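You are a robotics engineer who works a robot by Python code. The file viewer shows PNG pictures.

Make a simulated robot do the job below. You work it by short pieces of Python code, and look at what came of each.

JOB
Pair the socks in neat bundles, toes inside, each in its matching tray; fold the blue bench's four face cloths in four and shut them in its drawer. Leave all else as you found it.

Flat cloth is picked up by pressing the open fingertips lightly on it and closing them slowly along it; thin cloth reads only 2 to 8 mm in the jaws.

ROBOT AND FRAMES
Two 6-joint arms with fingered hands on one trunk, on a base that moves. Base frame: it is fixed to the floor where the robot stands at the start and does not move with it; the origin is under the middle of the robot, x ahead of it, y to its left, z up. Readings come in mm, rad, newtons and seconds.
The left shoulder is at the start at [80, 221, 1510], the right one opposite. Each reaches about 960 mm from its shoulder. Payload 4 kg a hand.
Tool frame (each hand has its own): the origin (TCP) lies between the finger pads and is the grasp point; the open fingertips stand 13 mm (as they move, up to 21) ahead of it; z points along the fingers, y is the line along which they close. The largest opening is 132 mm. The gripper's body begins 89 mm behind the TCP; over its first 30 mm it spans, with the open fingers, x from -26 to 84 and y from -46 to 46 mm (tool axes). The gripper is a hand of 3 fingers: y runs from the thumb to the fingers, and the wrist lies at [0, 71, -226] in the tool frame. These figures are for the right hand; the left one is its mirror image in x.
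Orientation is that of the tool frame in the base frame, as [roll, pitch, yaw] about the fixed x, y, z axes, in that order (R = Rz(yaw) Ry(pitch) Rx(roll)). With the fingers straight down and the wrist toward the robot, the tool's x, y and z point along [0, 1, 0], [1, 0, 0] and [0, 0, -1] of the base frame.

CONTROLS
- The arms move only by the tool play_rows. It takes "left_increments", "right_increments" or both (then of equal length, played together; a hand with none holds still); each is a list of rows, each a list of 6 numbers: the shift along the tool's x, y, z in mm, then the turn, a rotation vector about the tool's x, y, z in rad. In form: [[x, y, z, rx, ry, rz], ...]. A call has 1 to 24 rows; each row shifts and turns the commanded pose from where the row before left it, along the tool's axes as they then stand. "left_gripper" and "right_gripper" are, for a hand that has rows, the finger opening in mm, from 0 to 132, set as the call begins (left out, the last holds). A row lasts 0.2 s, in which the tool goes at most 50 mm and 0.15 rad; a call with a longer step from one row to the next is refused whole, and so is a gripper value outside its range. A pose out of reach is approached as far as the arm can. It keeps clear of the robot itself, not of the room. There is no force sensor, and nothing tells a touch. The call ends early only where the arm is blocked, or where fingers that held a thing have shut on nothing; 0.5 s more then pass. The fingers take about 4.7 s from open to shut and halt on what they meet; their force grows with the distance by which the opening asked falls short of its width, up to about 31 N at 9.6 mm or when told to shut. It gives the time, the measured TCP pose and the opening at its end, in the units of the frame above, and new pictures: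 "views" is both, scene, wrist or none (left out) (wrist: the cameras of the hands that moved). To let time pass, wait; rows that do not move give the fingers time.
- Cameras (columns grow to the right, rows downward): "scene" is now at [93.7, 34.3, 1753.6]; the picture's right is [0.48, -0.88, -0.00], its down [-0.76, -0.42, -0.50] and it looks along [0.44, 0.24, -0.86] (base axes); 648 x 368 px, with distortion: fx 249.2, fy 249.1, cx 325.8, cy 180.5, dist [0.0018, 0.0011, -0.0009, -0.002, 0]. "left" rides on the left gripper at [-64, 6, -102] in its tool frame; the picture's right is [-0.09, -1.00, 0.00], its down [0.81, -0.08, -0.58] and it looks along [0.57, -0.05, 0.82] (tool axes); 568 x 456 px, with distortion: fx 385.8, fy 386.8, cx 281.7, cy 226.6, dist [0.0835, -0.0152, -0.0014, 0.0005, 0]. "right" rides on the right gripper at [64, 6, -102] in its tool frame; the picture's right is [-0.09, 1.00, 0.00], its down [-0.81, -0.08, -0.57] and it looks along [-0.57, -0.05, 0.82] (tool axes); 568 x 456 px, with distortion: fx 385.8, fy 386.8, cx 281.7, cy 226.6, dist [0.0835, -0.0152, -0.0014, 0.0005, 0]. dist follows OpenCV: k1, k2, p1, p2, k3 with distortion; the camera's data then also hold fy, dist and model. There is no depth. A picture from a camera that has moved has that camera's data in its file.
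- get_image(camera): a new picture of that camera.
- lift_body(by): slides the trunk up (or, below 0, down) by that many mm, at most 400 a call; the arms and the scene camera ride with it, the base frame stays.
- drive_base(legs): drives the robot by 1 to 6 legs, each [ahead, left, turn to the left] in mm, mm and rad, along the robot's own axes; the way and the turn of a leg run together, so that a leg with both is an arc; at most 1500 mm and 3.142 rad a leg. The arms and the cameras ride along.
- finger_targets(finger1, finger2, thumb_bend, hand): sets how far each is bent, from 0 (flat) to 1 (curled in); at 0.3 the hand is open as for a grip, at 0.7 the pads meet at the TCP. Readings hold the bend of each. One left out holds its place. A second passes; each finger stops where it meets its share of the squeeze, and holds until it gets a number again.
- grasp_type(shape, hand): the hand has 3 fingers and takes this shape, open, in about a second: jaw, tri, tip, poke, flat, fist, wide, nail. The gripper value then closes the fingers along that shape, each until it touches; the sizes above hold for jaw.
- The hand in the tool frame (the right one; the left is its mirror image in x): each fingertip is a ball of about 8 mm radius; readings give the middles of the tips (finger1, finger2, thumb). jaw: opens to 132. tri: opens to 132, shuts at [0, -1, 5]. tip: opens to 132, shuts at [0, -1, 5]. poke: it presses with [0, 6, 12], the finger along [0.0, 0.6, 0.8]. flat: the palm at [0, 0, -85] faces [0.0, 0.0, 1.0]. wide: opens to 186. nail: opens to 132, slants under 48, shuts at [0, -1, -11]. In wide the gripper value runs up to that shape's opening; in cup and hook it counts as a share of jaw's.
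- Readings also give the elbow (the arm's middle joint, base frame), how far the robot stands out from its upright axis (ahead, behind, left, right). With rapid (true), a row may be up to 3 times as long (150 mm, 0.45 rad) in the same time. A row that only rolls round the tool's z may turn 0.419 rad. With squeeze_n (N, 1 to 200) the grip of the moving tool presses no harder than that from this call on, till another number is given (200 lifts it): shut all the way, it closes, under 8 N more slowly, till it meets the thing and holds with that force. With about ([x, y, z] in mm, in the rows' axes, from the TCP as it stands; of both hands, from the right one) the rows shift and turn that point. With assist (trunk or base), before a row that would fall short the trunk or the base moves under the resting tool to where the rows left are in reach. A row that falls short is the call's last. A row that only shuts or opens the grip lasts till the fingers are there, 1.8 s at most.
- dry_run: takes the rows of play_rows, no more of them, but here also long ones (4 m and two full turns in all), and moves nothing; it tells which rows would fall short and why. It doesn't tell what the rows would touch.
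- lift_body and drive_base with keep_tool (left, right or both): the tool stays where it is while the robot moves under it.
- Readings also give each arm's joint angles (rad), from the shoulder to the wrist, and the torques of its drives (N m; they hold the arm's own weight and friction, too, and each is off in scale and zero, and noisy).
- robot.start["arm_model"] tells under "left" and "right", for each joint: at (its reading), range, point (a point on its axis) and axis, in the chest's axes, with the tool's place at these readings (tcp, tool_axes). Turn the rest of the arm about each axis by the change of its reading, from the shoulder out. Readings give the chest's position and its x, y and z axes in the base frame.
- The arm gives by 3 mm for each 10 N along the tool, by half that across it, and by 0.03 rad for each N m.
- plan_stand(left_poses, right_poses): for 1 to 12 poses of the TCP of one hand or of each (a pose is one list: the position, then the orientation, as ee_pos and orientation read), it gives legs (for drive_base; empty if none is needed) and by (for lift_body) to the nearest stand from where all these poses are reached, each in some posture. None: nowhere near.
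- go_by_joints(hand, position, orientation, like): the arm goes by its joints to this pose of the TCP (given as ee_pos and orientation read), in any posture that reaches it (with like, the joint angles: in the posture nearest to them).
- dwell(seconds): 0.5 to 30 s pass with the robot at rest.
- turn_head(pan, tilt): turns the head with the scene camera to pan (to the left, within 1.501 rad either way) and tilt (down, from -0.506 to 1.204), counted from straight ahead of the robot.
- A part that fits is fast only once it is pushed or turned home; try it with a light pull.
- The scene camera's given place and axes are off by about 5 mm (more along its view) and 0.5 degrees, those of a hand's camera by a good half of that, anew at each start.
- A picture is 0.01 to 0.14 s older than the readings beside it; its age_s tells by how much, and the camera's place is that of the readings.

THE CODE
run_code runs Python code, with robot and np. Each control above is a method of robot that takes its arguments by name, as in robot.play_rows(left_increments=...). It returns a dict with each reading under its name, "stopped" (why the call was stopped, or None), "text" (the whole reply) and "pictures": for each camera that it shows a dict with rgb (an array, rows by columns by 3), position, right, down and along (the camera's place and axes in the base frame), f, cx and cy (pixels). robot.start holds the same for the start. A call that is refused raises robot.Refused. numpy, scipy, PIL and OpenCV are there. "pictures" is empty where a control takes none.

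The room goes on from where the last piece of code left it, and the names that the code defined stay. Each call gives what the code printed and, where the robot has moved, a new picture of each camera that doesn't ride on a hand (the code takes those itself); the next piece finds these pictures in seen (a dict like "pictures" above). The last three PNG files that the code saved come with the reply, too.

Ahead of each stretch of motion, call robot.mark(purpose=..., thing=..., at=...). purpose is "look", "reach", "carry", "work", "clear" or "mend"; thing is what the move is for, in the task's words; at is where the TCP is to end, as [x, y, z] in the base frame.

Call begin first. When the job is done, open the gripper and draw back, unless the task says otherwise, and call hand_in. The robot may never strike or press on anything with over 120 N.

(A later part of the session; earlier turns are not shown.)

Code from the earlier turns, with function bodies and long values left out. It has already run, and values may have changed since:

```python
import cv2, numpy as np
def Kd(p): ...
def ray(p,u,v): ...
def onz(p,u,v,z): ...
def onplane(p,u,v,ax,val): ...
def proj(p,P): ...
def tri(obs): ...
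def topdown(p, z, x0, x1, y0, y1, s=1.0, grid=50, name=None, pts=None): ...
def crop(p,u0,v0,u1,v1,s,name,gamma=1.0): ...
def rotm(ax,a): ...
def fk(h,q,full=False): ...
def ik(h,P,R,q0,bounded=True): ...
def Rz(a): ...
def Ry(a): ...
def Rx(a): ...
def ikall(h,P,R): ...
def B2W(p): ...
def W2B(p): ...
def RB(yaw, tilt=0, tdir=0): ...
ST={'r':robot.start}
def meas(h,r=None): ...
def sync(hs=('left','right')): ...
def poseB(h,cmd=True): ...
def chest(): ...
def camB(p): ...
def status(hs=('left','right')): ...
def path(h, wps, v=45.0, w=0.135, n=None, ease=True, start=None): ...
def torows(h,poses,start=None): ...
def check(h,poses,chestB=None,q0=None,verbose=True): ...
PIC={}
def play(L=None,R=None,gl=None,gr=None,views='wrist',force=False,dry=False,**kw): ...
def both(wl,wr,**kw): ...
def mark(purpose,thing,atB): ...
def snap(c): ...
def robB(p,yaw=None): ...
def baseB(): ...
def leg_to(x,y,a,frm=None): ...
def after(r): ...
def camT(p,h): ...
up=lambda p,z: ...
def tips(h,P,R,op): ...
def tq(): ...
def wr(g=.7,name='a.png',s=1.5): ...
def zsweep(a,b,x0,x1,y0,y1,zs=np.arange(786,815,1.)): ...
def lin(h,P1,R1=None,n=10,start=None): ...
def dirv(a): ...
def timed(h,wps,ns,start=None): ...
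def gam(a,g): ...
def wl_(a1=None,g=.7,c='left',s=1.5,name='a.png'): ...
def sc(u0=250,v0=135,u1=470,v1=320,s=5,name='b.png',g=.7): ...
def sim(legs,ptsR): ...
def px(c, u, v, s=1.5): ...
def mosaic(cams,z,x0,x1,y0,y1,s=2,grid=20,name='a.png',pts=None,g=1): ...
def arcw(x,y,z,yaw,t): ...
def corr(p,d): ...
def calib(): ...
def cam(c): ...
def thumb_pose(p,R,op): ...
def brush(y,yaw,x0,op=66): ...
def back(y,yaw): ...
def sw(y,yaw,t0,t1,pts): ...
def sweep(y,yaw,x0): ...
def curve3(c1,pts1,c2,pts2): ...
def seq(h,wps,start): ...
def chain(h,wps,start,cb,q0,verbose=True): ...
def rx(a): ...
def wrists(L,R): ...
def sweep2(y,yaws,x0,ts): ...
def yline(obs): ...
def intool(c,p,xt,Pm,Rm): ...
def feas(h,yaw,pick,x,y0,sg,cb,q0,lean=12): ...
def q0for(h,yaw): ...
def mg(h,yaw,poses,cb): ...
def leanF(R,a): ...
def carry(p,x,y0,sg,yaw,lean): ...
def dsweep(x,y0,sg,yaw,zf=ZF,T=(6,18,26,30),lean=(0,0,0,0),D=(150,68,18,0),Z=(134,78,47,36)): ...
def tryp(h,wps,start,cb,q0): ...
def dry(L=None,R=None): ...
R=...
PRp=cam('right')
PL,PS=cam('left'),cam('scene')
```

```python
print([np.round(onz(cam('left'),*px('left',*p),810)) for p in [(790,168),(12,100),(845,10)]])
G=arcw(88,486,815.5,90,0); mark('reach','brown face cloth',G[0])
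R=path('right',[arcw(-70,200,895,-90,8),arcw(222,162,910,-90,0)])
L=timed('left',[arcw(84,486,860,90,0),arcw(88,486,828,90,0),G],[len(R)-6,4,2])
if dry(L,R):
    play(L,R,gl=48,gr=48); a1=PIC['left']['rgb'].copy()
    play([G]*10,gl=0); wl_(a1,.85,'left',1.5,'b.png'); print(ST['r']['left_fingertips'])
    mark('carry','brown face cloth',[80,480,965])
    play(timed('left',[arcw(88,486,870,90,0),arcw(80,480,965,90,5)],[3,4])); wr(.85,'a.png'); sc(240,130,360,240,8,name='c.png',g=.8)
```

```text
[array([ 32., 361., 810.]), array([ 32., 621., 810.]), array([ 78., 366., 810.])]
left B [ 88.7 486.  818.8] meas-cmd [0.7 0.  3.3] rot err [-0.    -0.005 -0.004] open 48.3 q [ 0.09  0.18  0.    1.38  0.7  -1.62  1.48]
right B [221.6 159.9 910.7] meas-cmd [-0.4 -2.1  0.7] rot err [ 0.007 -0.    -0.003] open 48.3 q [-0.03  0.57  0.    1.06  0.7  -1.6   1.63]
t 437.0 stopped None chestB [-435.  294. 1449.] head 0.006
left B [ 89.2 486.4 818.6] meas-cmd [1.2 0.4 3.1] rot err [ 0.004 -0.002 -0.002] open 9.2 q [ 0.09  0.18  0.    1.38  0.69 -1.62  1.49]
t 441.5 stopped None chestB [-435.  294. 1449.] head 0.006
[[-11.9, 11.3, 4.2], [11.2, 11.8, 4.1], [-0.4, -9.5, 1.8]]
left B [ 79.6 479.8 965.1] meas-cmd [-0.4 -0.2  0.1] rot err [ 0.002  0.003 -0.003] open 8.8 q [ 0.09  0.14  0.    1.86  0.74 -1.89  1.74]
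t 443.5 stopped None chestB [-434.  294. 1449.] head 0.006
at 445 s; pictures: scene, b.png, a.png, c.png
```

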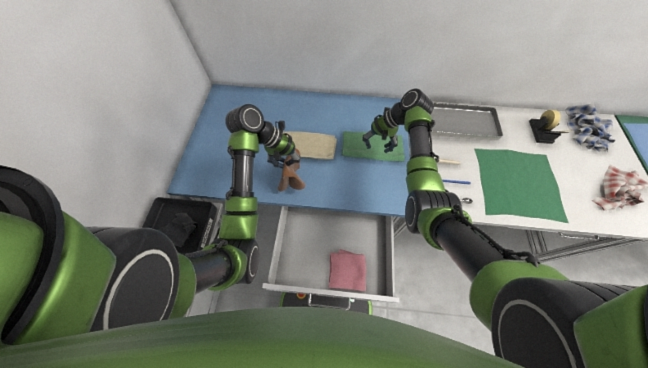

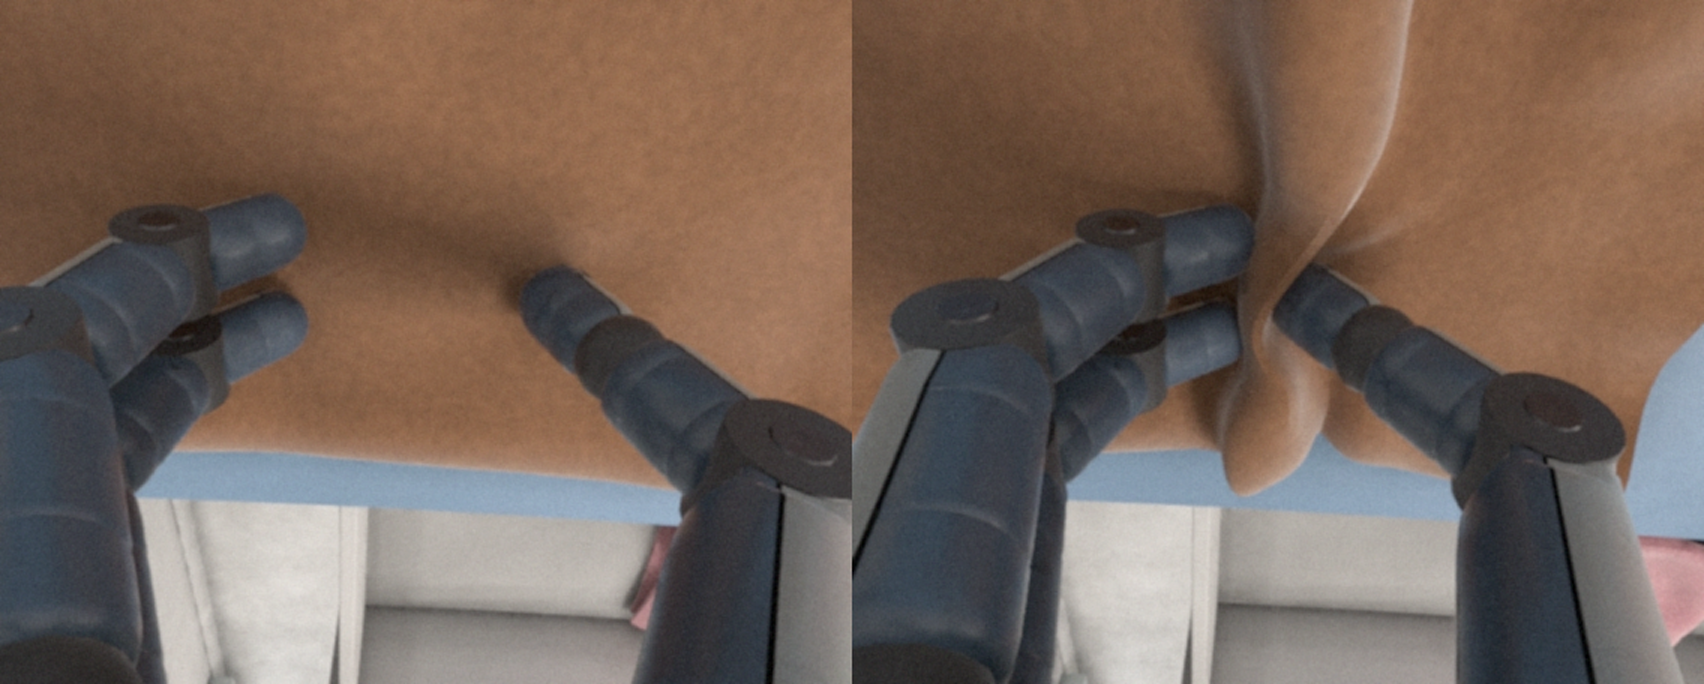

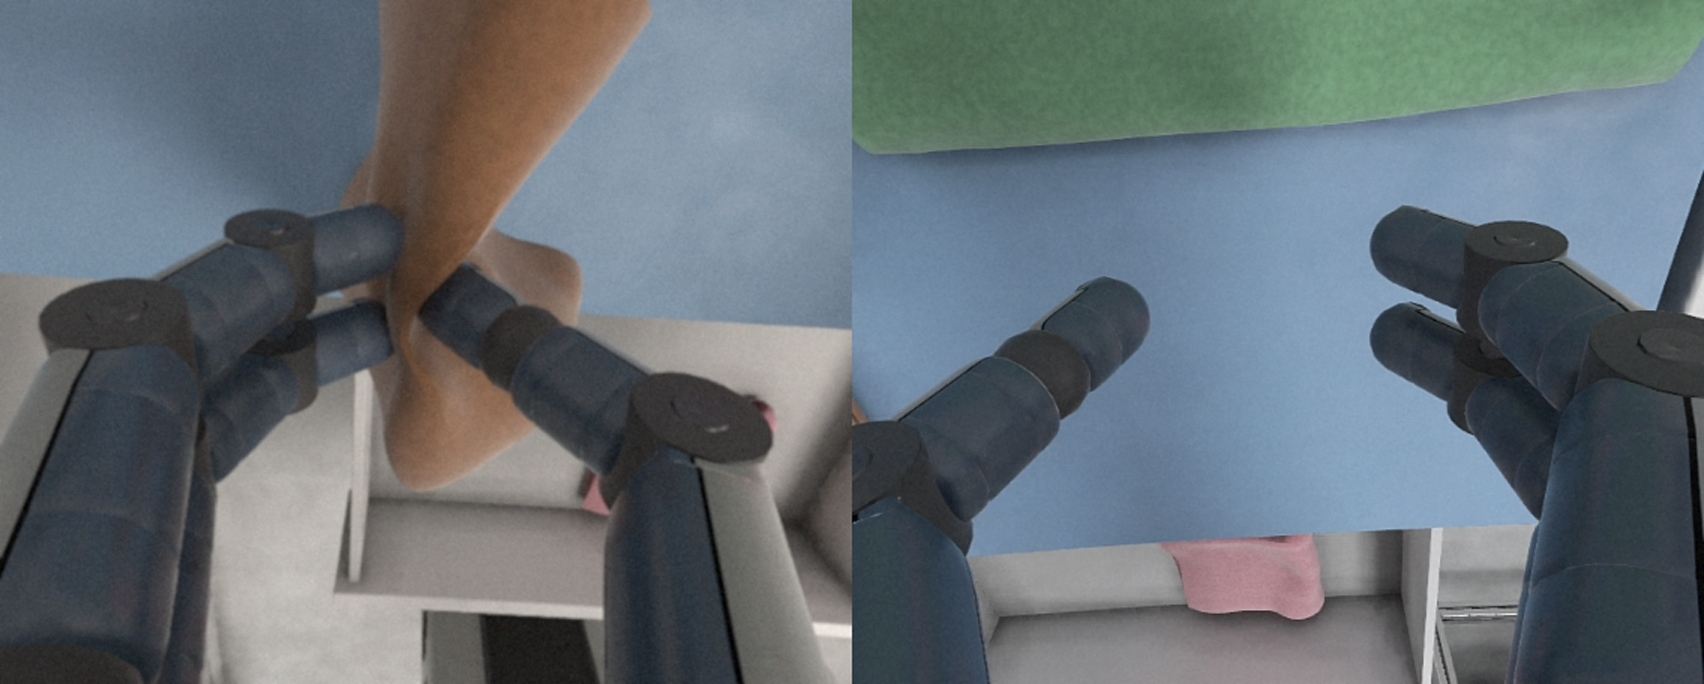

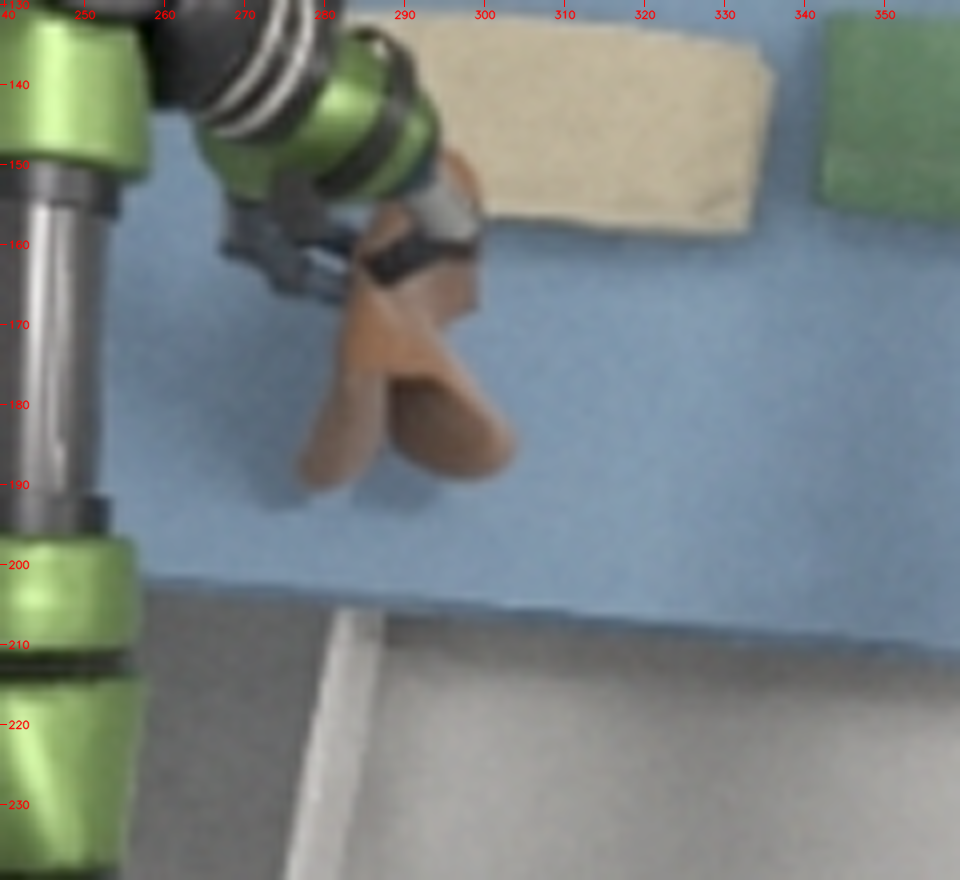

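```python
def LR(yaw,t,sg,ln): return leanF(RB(yaw,t,-90*sg),ln)
w=[(np.array([-70,300,955.]),LR(90,0,1,14)),(np.array([-90,205,885.]),LR(90,0,1,13)),(np.array([-88,195,822.]),LR(90,2,1,13))]
L1=path('left',w,v=40)
w2=[(np.array([-84,215,795.]),LR(90,6,1,14)),(np.array([-78,265,782.]),LR(90,10,1,15)),(np.array([-72,332,740.]),LR(90,19,1,17)),(np.array([-70,379,711.]),LR(90,26,1,17)),(np.array([-70,397,700.]),LR(90,30,1,17))]
L2=timed('left',w2,[2,2,3,2,2],start=L1[-1])
def camx(P,Rr): return [np.round(P+Rr@np.array(t)) for t in ([-86,6,-89],[-86,6,-120])]
for P,Rr in L2[3::2]: print(np.round(P),camx(P,Rr))
play(L1+L2,dry=True); print(len(L1+L2),dry(L1+L2))
play(L1); snap('right'); wr(.85,'a.png'); sc(270,170,430,320,7,g=.9)
```

```text
[-78. 265. 782.] [array([-17., 286., 888.]), array([-25., 292., 917.])]
[-74. 310. 755.] [array([-15., 340., 860.]), array([-23., 348., 889.])]
[-71. 358. 724.] [array([-12., 398., 826.]), array([-20., 409., 853.])]
[-70. 391. 704.] [array([-10., 438., 801.]), array([-18., 452., 828.])]
 check left n 23 err 0.0 margin 0.15 (j5) jump 0.20 qend [ 0.23 -0.15  0.    1.14  1.22 -1.49  0.67]
23 True
left B [-88.3 194.4 821.7] meas-cmd [-0.3 -0.6 -0.3] rot err [-0.001 -0.    -0.003] open 8.8 q [-0.84 -0.15  0.    1.73  0.42 -0.93  2.18]
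t 449.0 stopped None chestB [-435.  293. 1449.] head 0.006
at 450 s; pictures: scene, a.png, b.png
```

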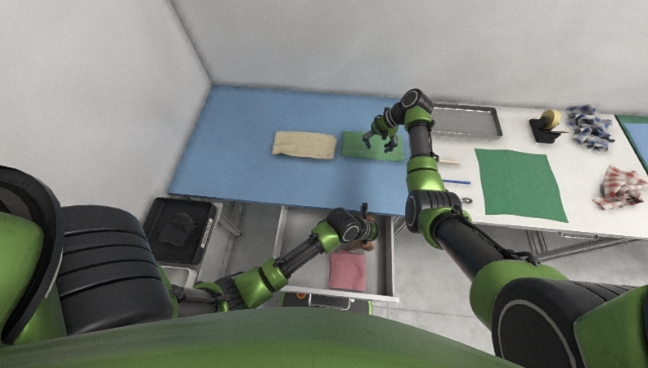

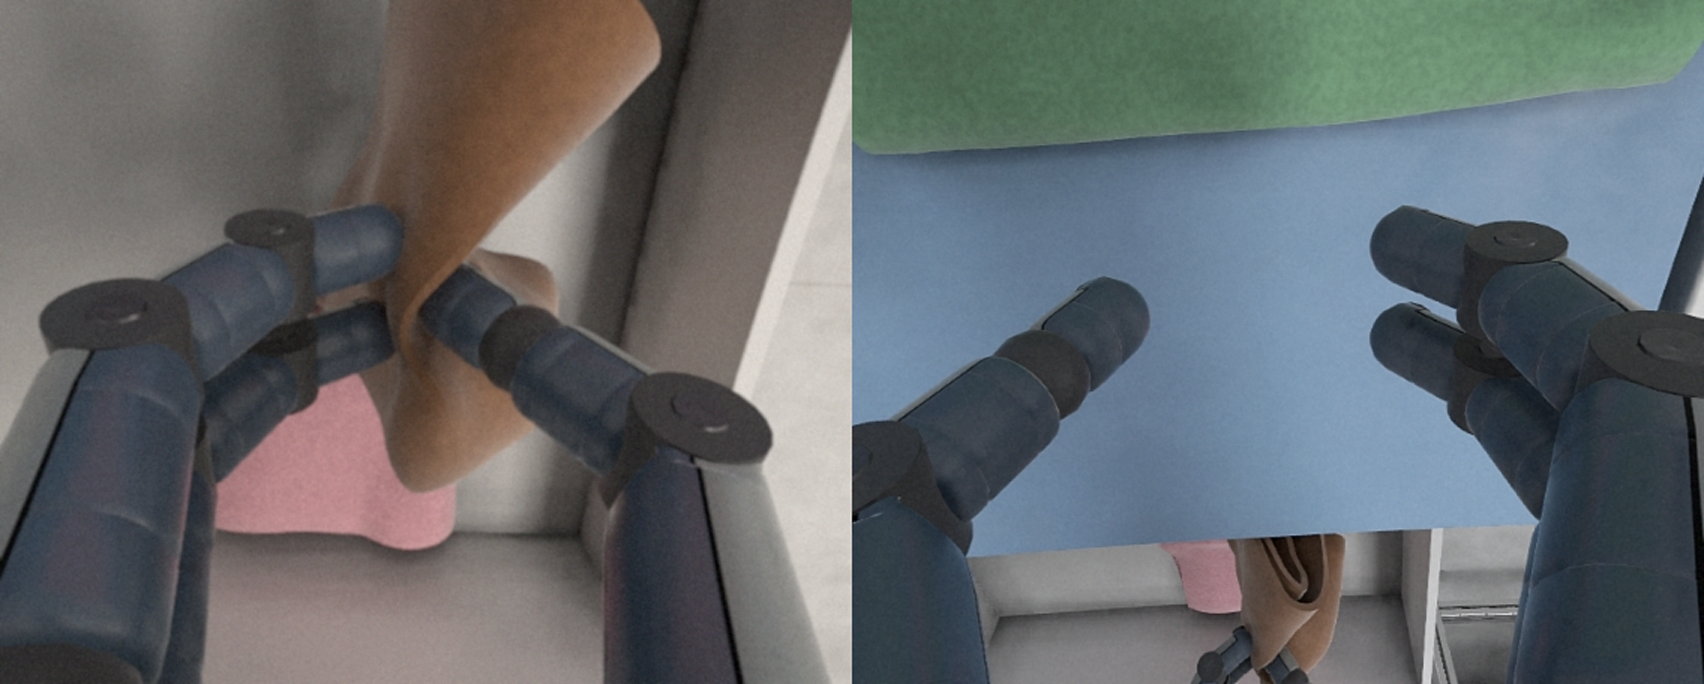

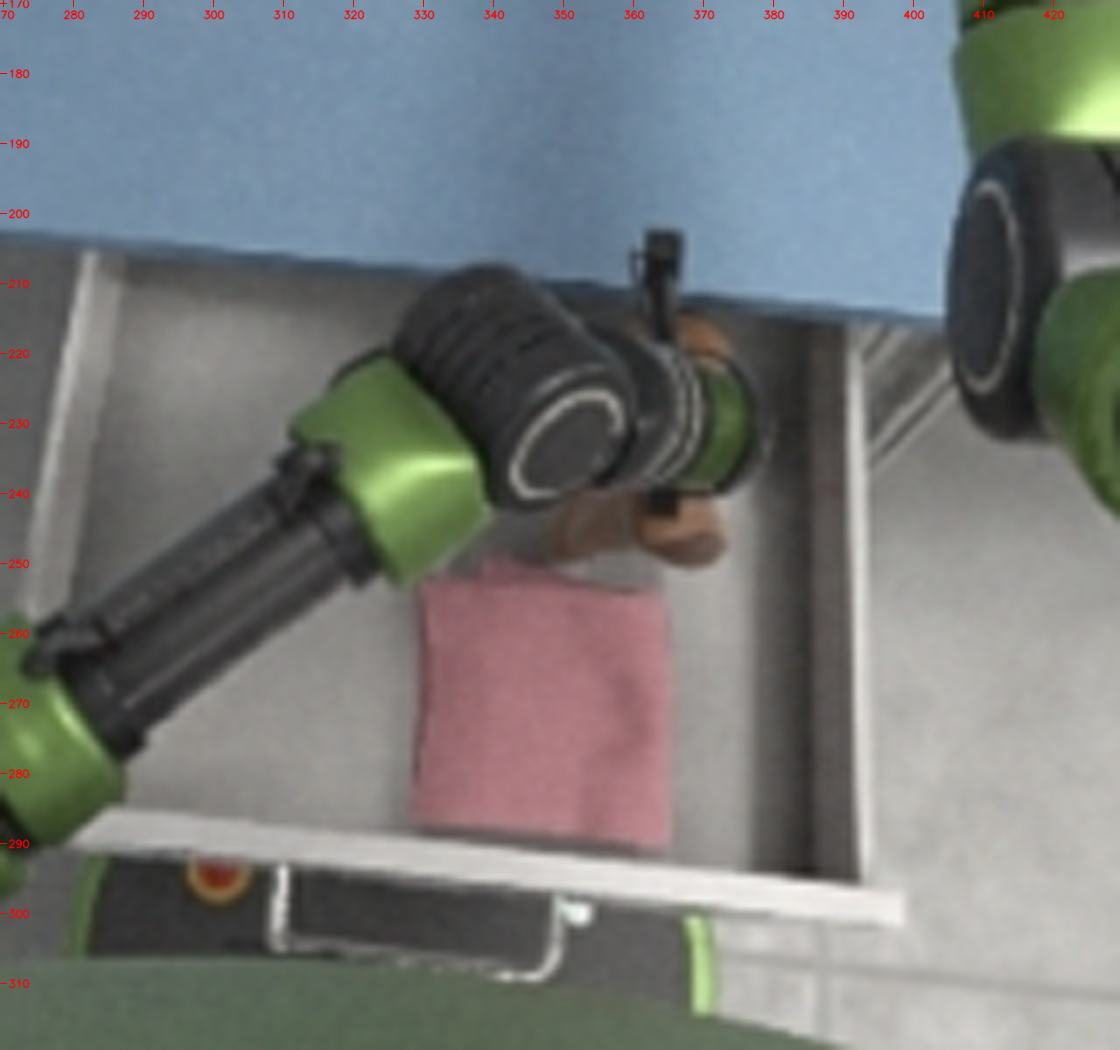

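```python
w2=[(np.array([-84,215,795.]),LR(90,6,1,14)),(np.array([-80,265,782.]),LR(90,10,1,15)),(np.array([-76,332,740.]),LR(90,19,1,17)),(np.array([-76,379,711.]),LR(90,26,1,17)),(np.array([-76,397,700.]),LR(90,30,1,17))]
L2=timed('left',w2,[2,2,3,2,2]); mark('work','brown face cloth',[-76,397,700])
play(L2); snap('right'); wr(.85,'a.png'); sc(270,170,430,320,7,g=.7)
```

```text
left B [-76.5 396.9 699.2] meas-cmd [-0.5 -0.1 -0.8] rot err [ 0.003  0.001 -0.001] open 8.8 q [ 0.24 -0.17  0.    1.16  1.22 -1.49  0.66]
t 453.0 stopped None chestB [-435.  294. 1449.] head 0.006
at 453 s; pictures: scene, a.png, b.png
```

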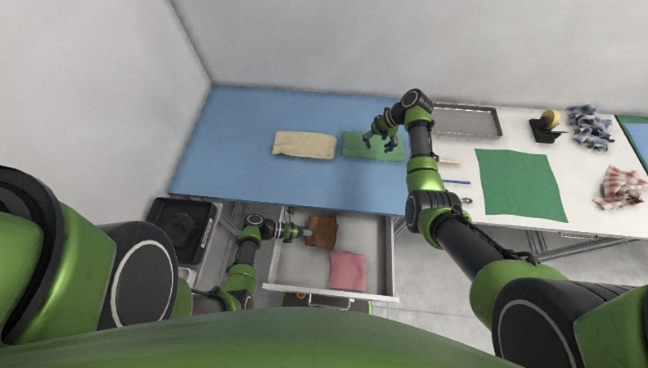

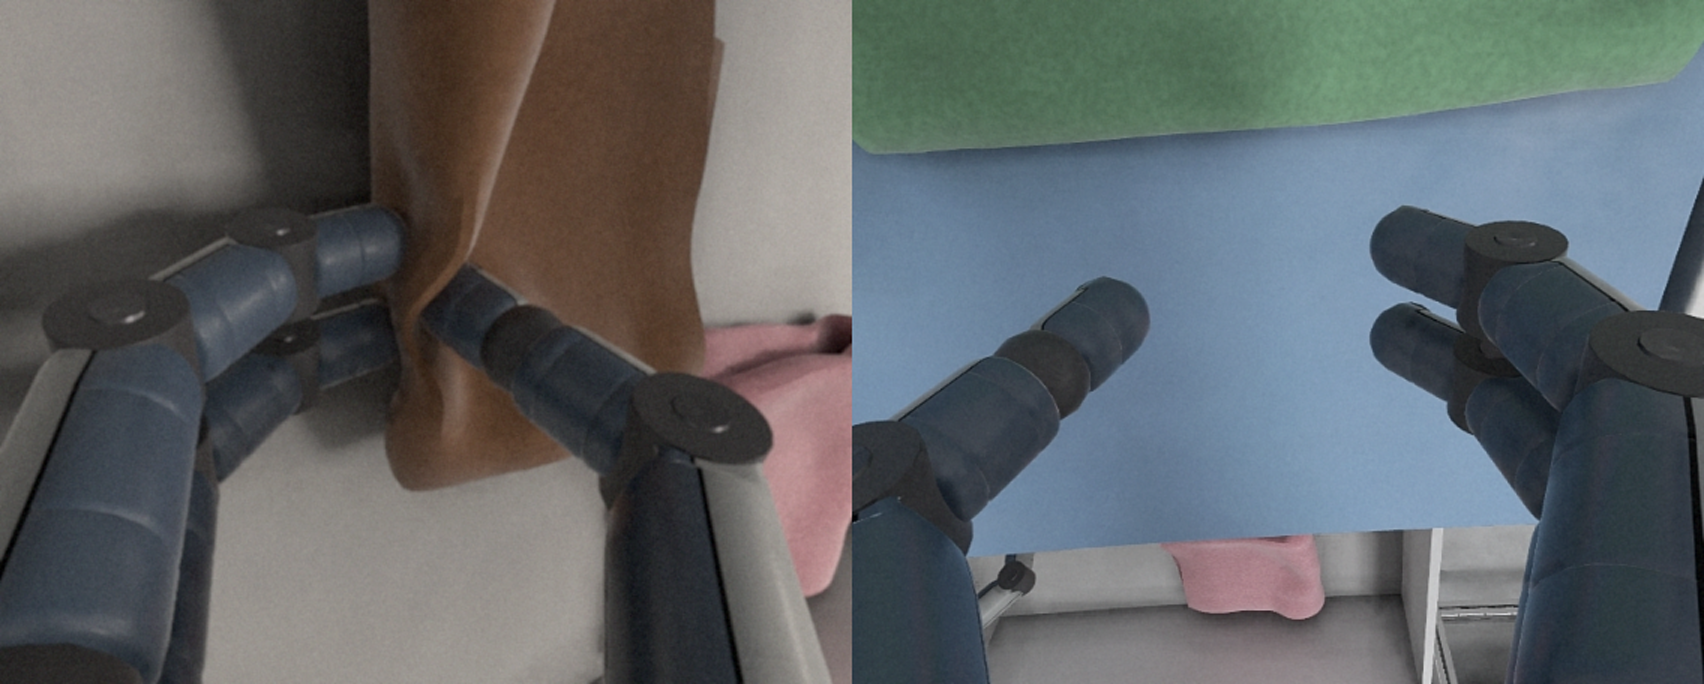

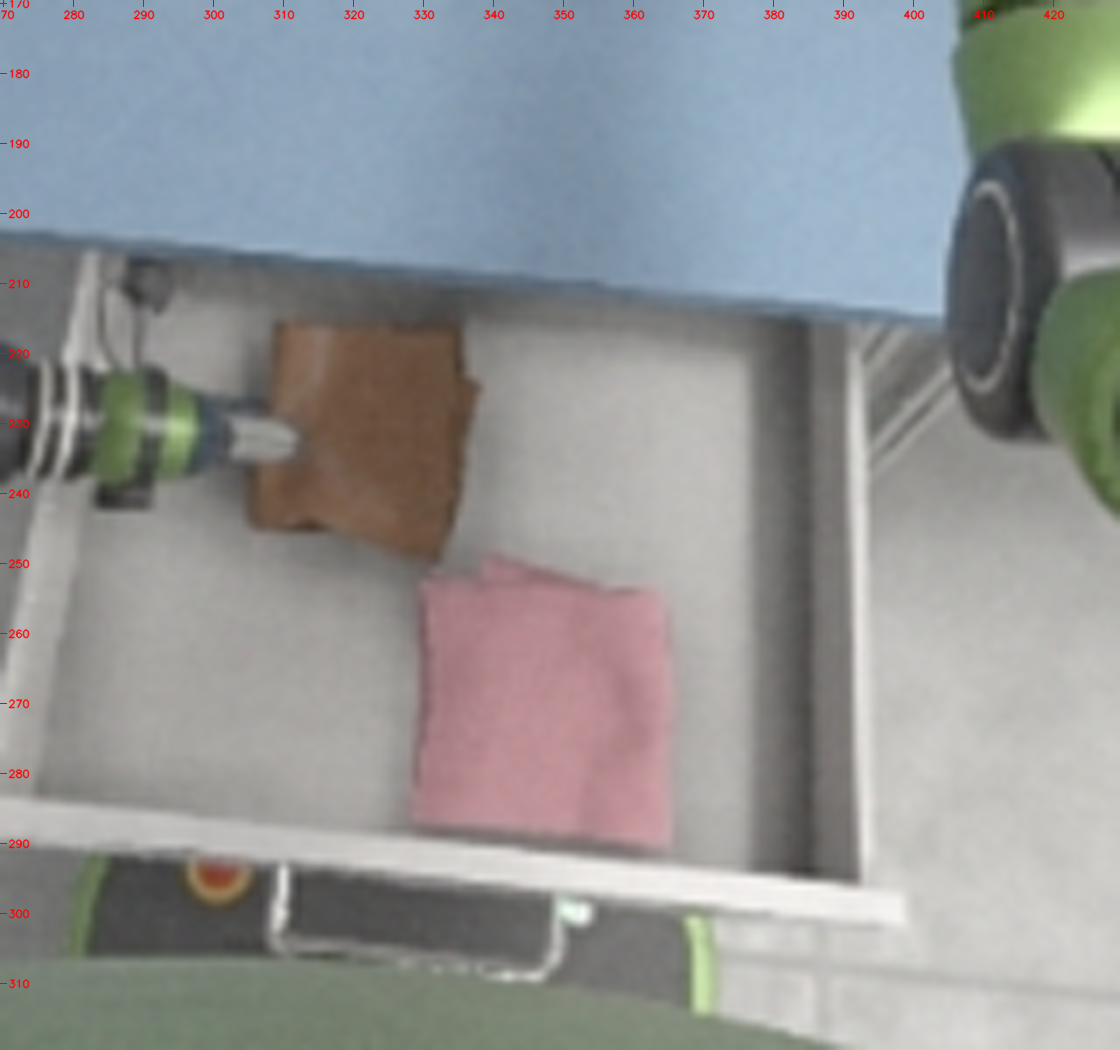

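```python
mark('clear','brown face cloth',[-55,370,850])
P,Rr=poseB('left')
L=timed('left',[(P,Rr),(P+[-1,6,12],Rr),(np.array([-74,395,770.]),LR(90,20,1,15)),(np.array([-45,365,850.]),LR(90,4,1,8))],[3,2,3,3])
if dry(L):
    play(L,gl=32); PLb=cam('left'); wl_(None,.7,'left',2); sc(270,170,430,320,7,g=.7)
```

```text
left B [-45.7 364.3 849.4] meas-cmd [-0.7 -0.7 -0.6] rot err [ 0.003 -0.003  0.005] open 32.6 q [-0.23 -0.26  0.    1.91  0.73 -1.37  1.7 ]
t 456.5 stopped None chestB [-435.  293. 1449.] head 0.006
at 456 s; pictures: scene, a.png, b.png
```

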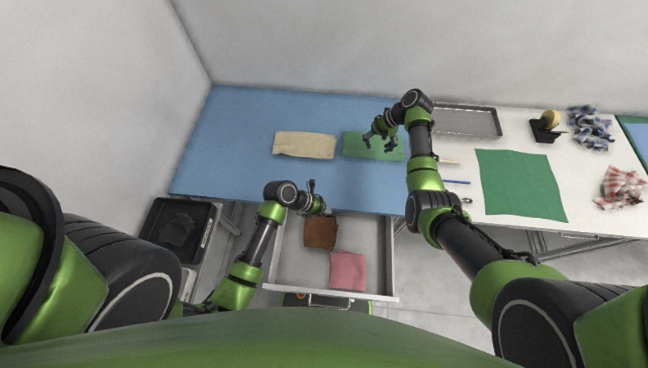

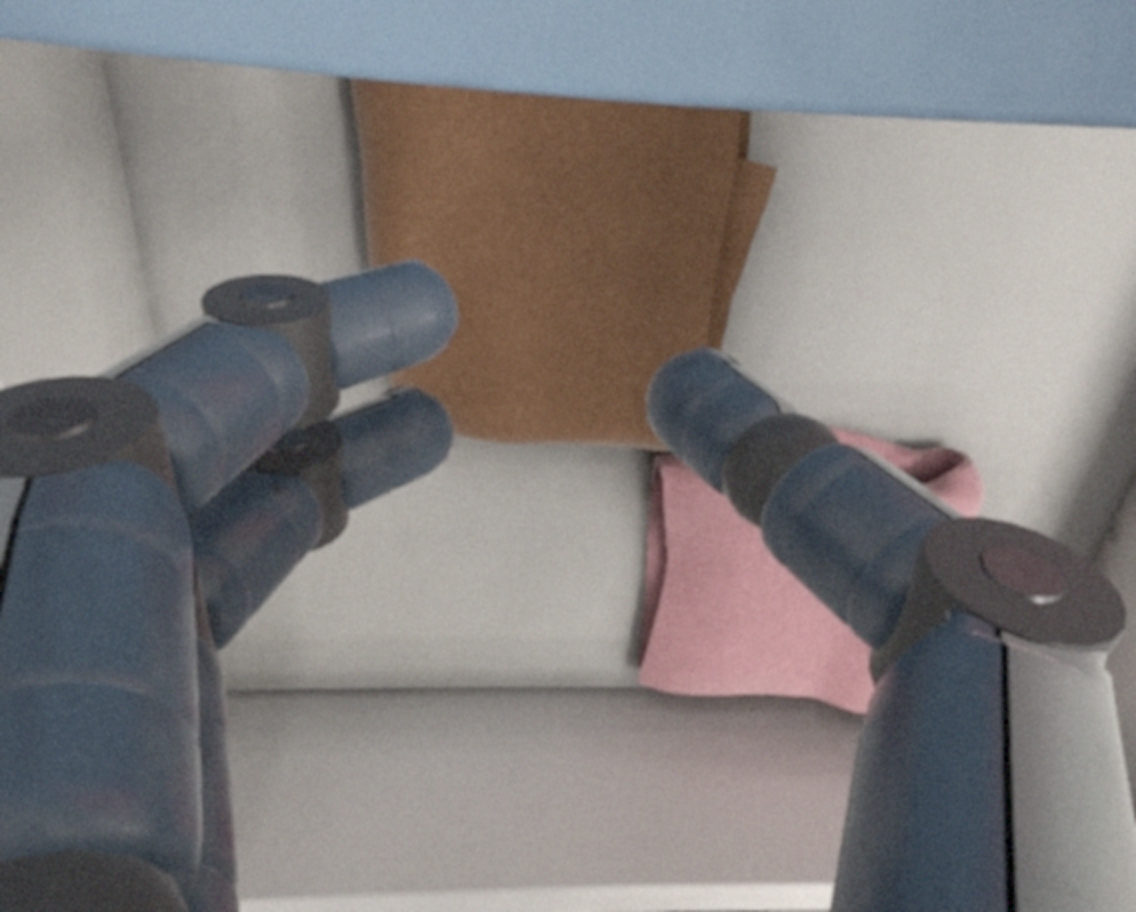

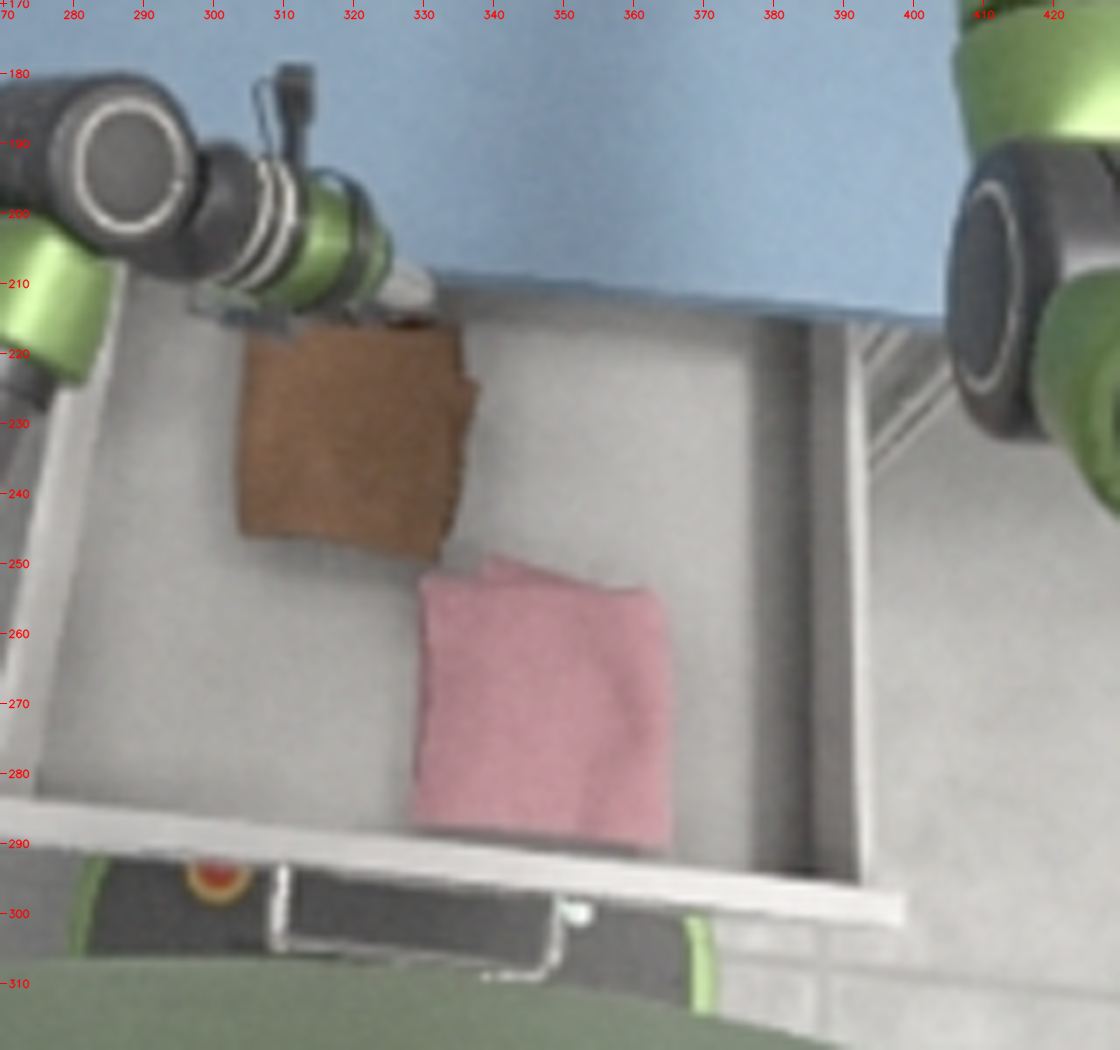

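```python
PS=cam('scene')
crop(PLb,300,40,420,240,5,'a.png',gamma=.55)
mosaic([PLb,PS],674,-170,40,240,450,s=3,grid=20,name='c.png',g=.65)
print(tri([(PLb,387.5,84),(PS,338,224.3)]))
print([np.round(onz(PS,*p,676)) for p in [(335.5,215.5),(332.3,249.7),(303.5,246),(305,216)]])
```

```text
(array([-26.731, 275.721, 675.207]), [array([-2.4,  1.5]), array([ 0.4, -0.2])])
[array([  9., 291., 676.]), array([-135.,  291.,  676.]), array([-133.,  407.,  676.]), array([ -7., 420., 676.])]
at 456 s; pictures: a.png, c.png
```

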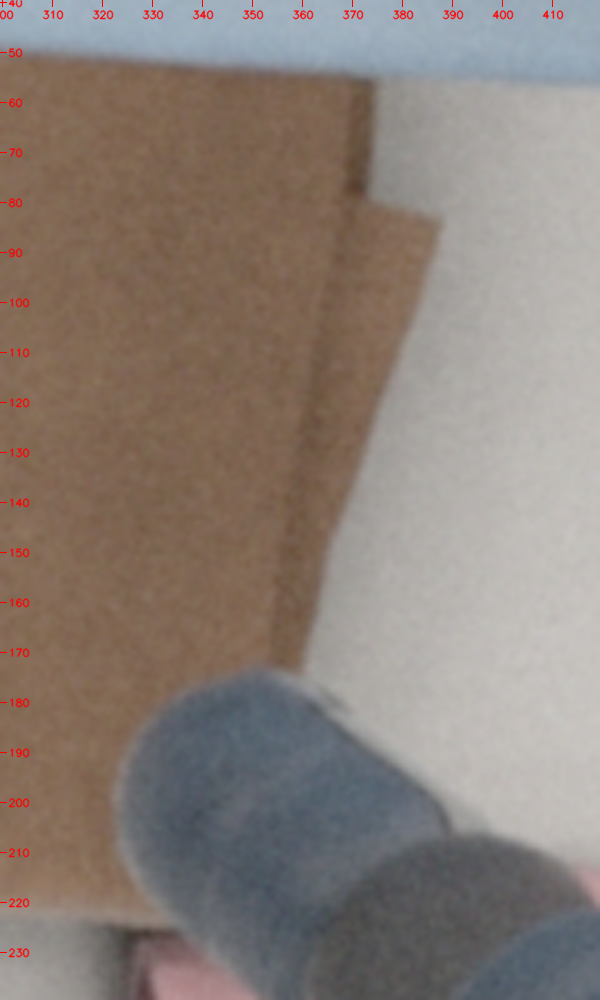

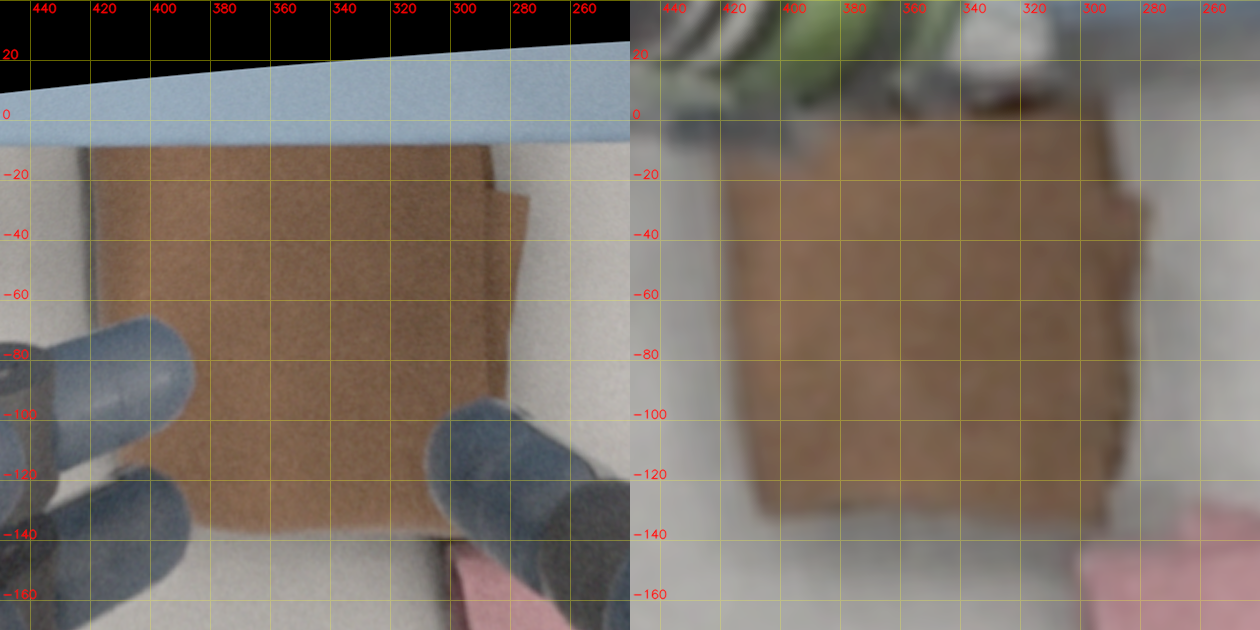

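```python
mark('reach','beige face cloth',[271,455,910])
L=path('left',[arcw(20,395,900,90,6),arcw(195,455,912,90,0)])
play(L,gl=48,views=None)
r=robot.drive_base(legs=[leg_to(-355,293,0)]); after(r)
snap('left');snap('right');snap('scene'); wr(.85,'a.png')
mosaic([cam('left'),cam('scene')],806,170,380,300,620,s=2.4,grid=20,name='b.png'); mosaic([cam('right'),cam('scene')],806,200,410,0,320,s=2.4,grid=20,name='c.png')
```

```text
left B [194.9 454.5 912. ] meas-cmd [-0.1 -0.5  0. ] rot err [-0.002 -0.003 -0.004] open 47.9 q [ 0.02  0.47  0.    1.23  0.7  -1.68  1.63]
t 458.6 stopped None chestB [-433.  294. 1449.] head 0.006
base [-359.641  293.212    0.002]
left B [273.2 451.  912.3] meas-cmd [0. 0. 0.] rot err [0. 0. 0.] open 47.9 q [ 0.02  0.47  0.    1.23  0.7  -1.68  1.63]
right B [298.5 156.7 910.7] meas-cmd [0. 0. 0.] rot err [0. 0. 0.] open 48.3 q [-0.03  0.56  0.    1.08  0.7  -1.6   1.64]
t 460.6 stopped None chestB [-356.  294. 1449.] head 0.002
at 461 s; pictures: scene, a.png, b.png, c.png
```

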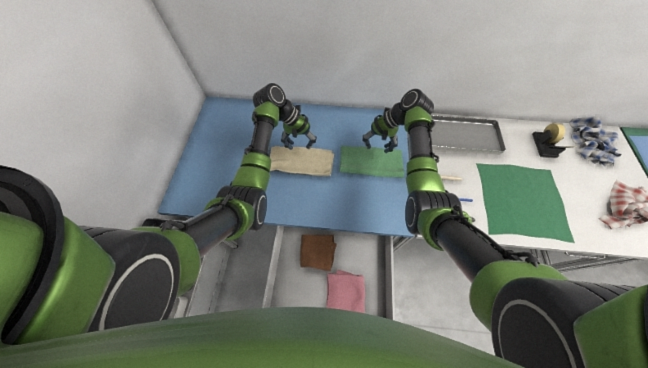

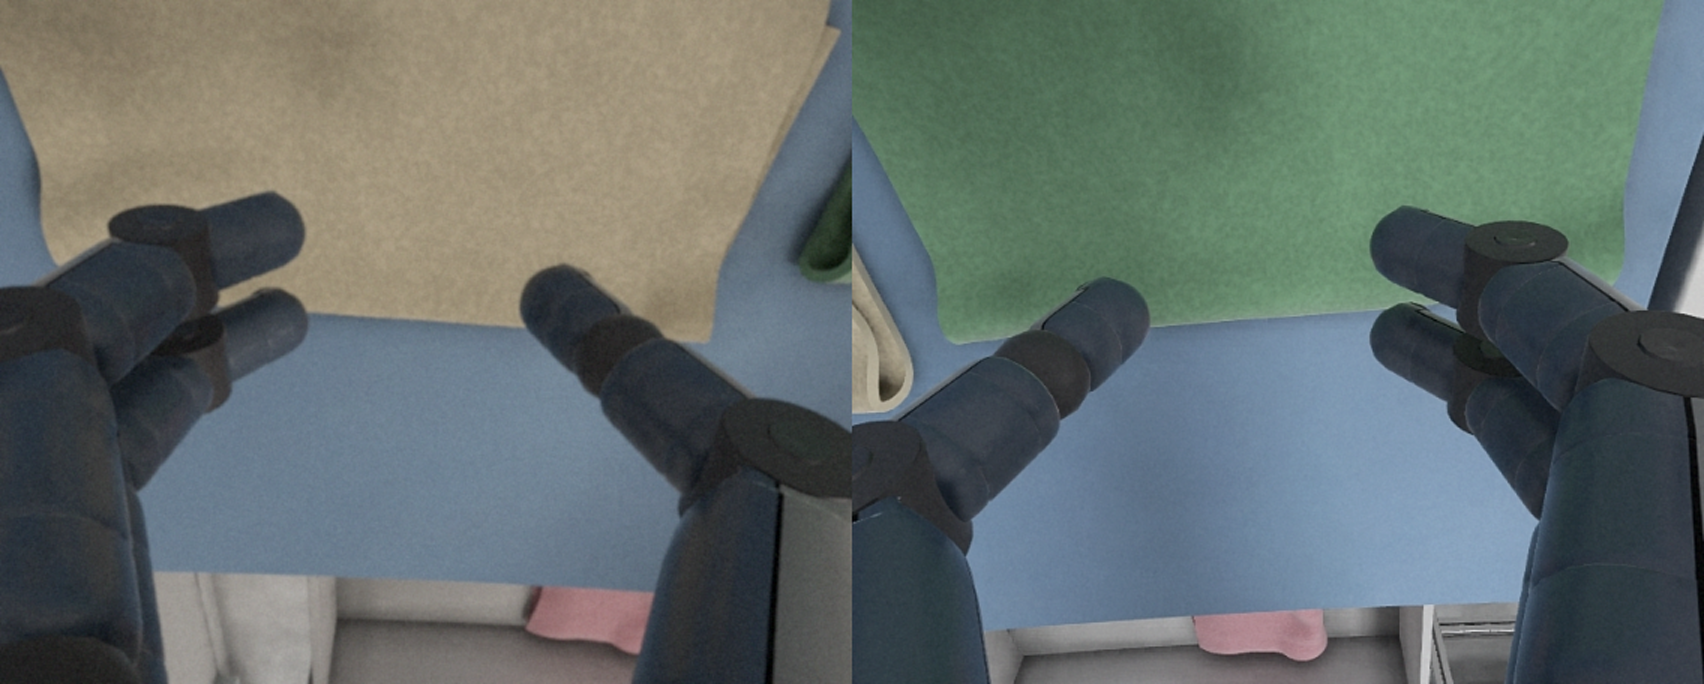

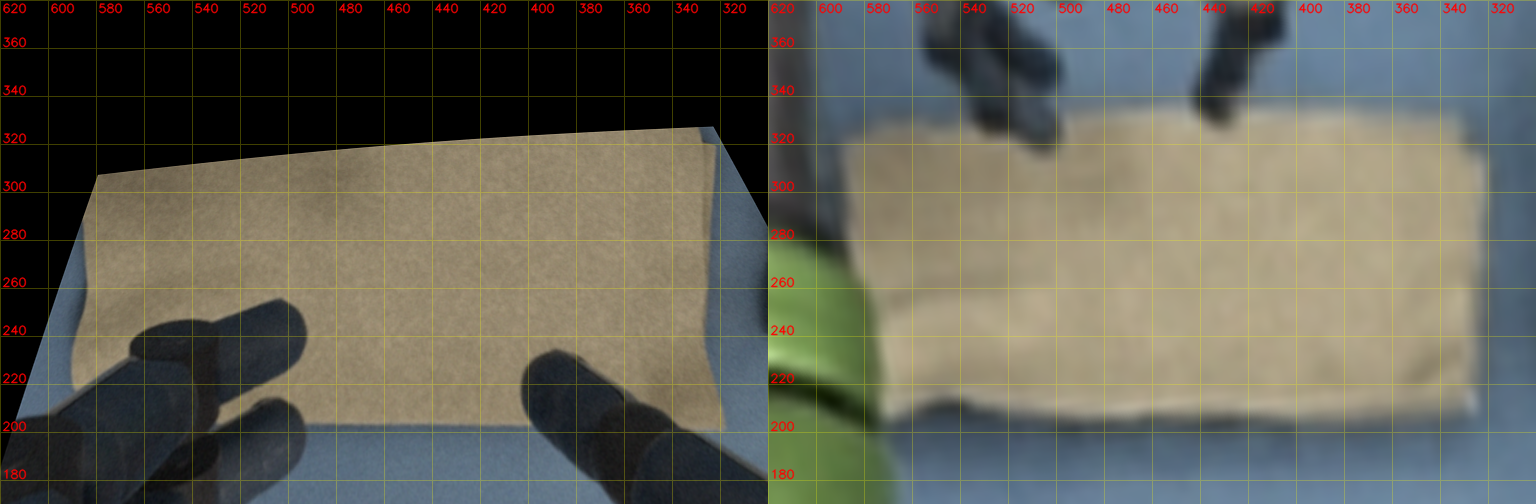

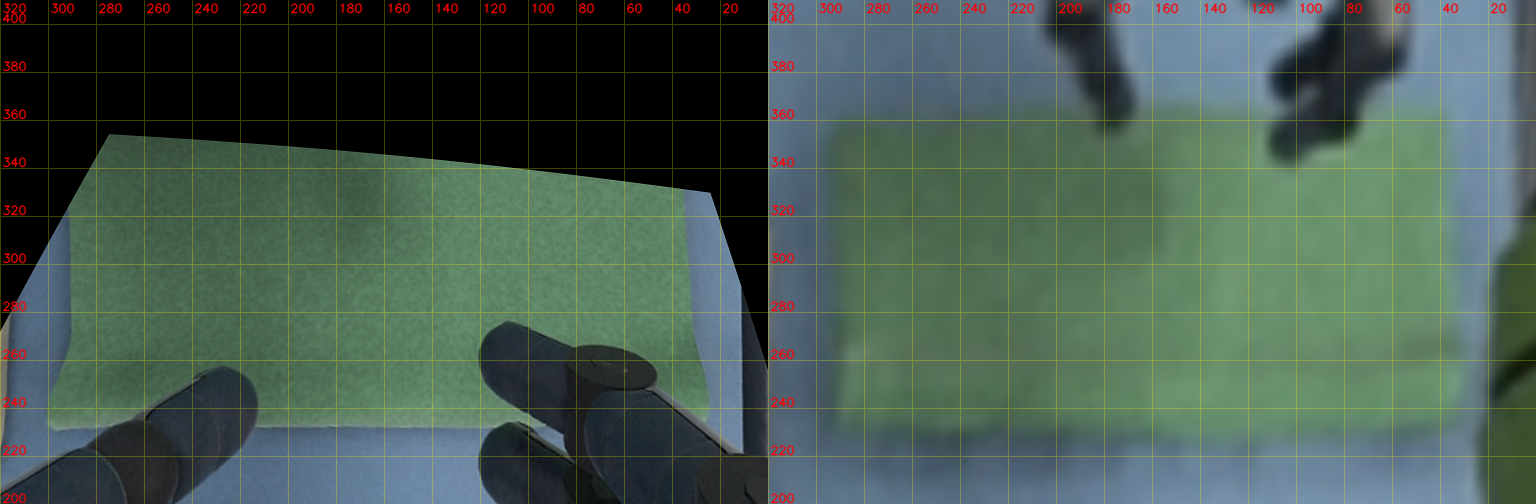

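```python
GL=arcw(268,448,815.5,90,0); GR=arcw(297,168,815.5,-90,0)
mark('reach','green face cloth',GR[0])
L=timed('left',[arcw(268,448,830,90,0),GL],[4,2]); R=timed('right',[arcw(297,168,830,-90,0),GR],[4,2])
if dry(L,R):
    play(L,R,views=None)
    play([GL]*10,[GR]*10,gl=0,gr=0); wr(.85,'b.png')
    if min(ST['r']['left_opening'],ST['r']['right_opening'])>6:
        mark('carry','green face cloth',[250,175,965])
        play(timed('left',[arcw(268,448,870,90,0),arcw(255,448,965,90,2)],[3,4]),timed('right',[arcw(297,168,870,-90,0),arcw(280,170,965,-90,2)],[3,4]))
        wr(.85,'a.png'); sc(260,110,420,220,8,name='c.png',g=.8)
```

```text
left B [269.3 448.1 818.9] meas-cmd [1.3 0.1 3.4] rot err [ 0.001 -0.003  0.   ] open 48.3 q [ 0.01  0.5   0.    0.9   0.7  -1.44  1.45]
right B [298.7 167.9 818.7] meas-cmd [ 1.7 -0.1  3.2] rot err [-0.004  0.002  0.002] open 49.0 q [-0.05  0.66  0.    0.62  0.72 -1.33  1.42]
t 462.3 stopped None chestB [-357.  294. 1450.] head 0.002
left B [270.9 448.5 818.8] meas-cmd [2.9 0.5 3.3] rot err [-0.002 -0.005  0.001] open 7.1 q [ 0.02  0.5   0.    0.9   0.7  -1.44  1.45]
right B [299.2 167.9 818.4] meas-cmd [ 2.2 -0.1  2.9] rot err [-0.004 -0.002  0.002] open 9.2 q [-0.05  0.66  0.    0.64  0.72 -1.33  1.42]
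t 467.4 stopped None chestB [-356.  294. 1449.] head 0.002
left B [255.8 448.1 964.8] meas-cmd [ 0.8  0.1 -0.2] rot err [0.004 0.002 0.001] open 7.1 q [ 0.01  0.42  0.    1.48  0.72 -1.79  1.75]
right B [280.8 170.1 964.5] meas-cmd [ 0.8  0.1 -0.5] rot err [-0.002  0.002 -0.   ] open 9.2 q [-0.06  0.49  0.    1.35  0.7  -1.72  1.76]
t 469.4 stopped None chestB [-355.  294. 1449.] head 0.002
at 471 s; pictures: scene, b.png, a.png, c.png
```

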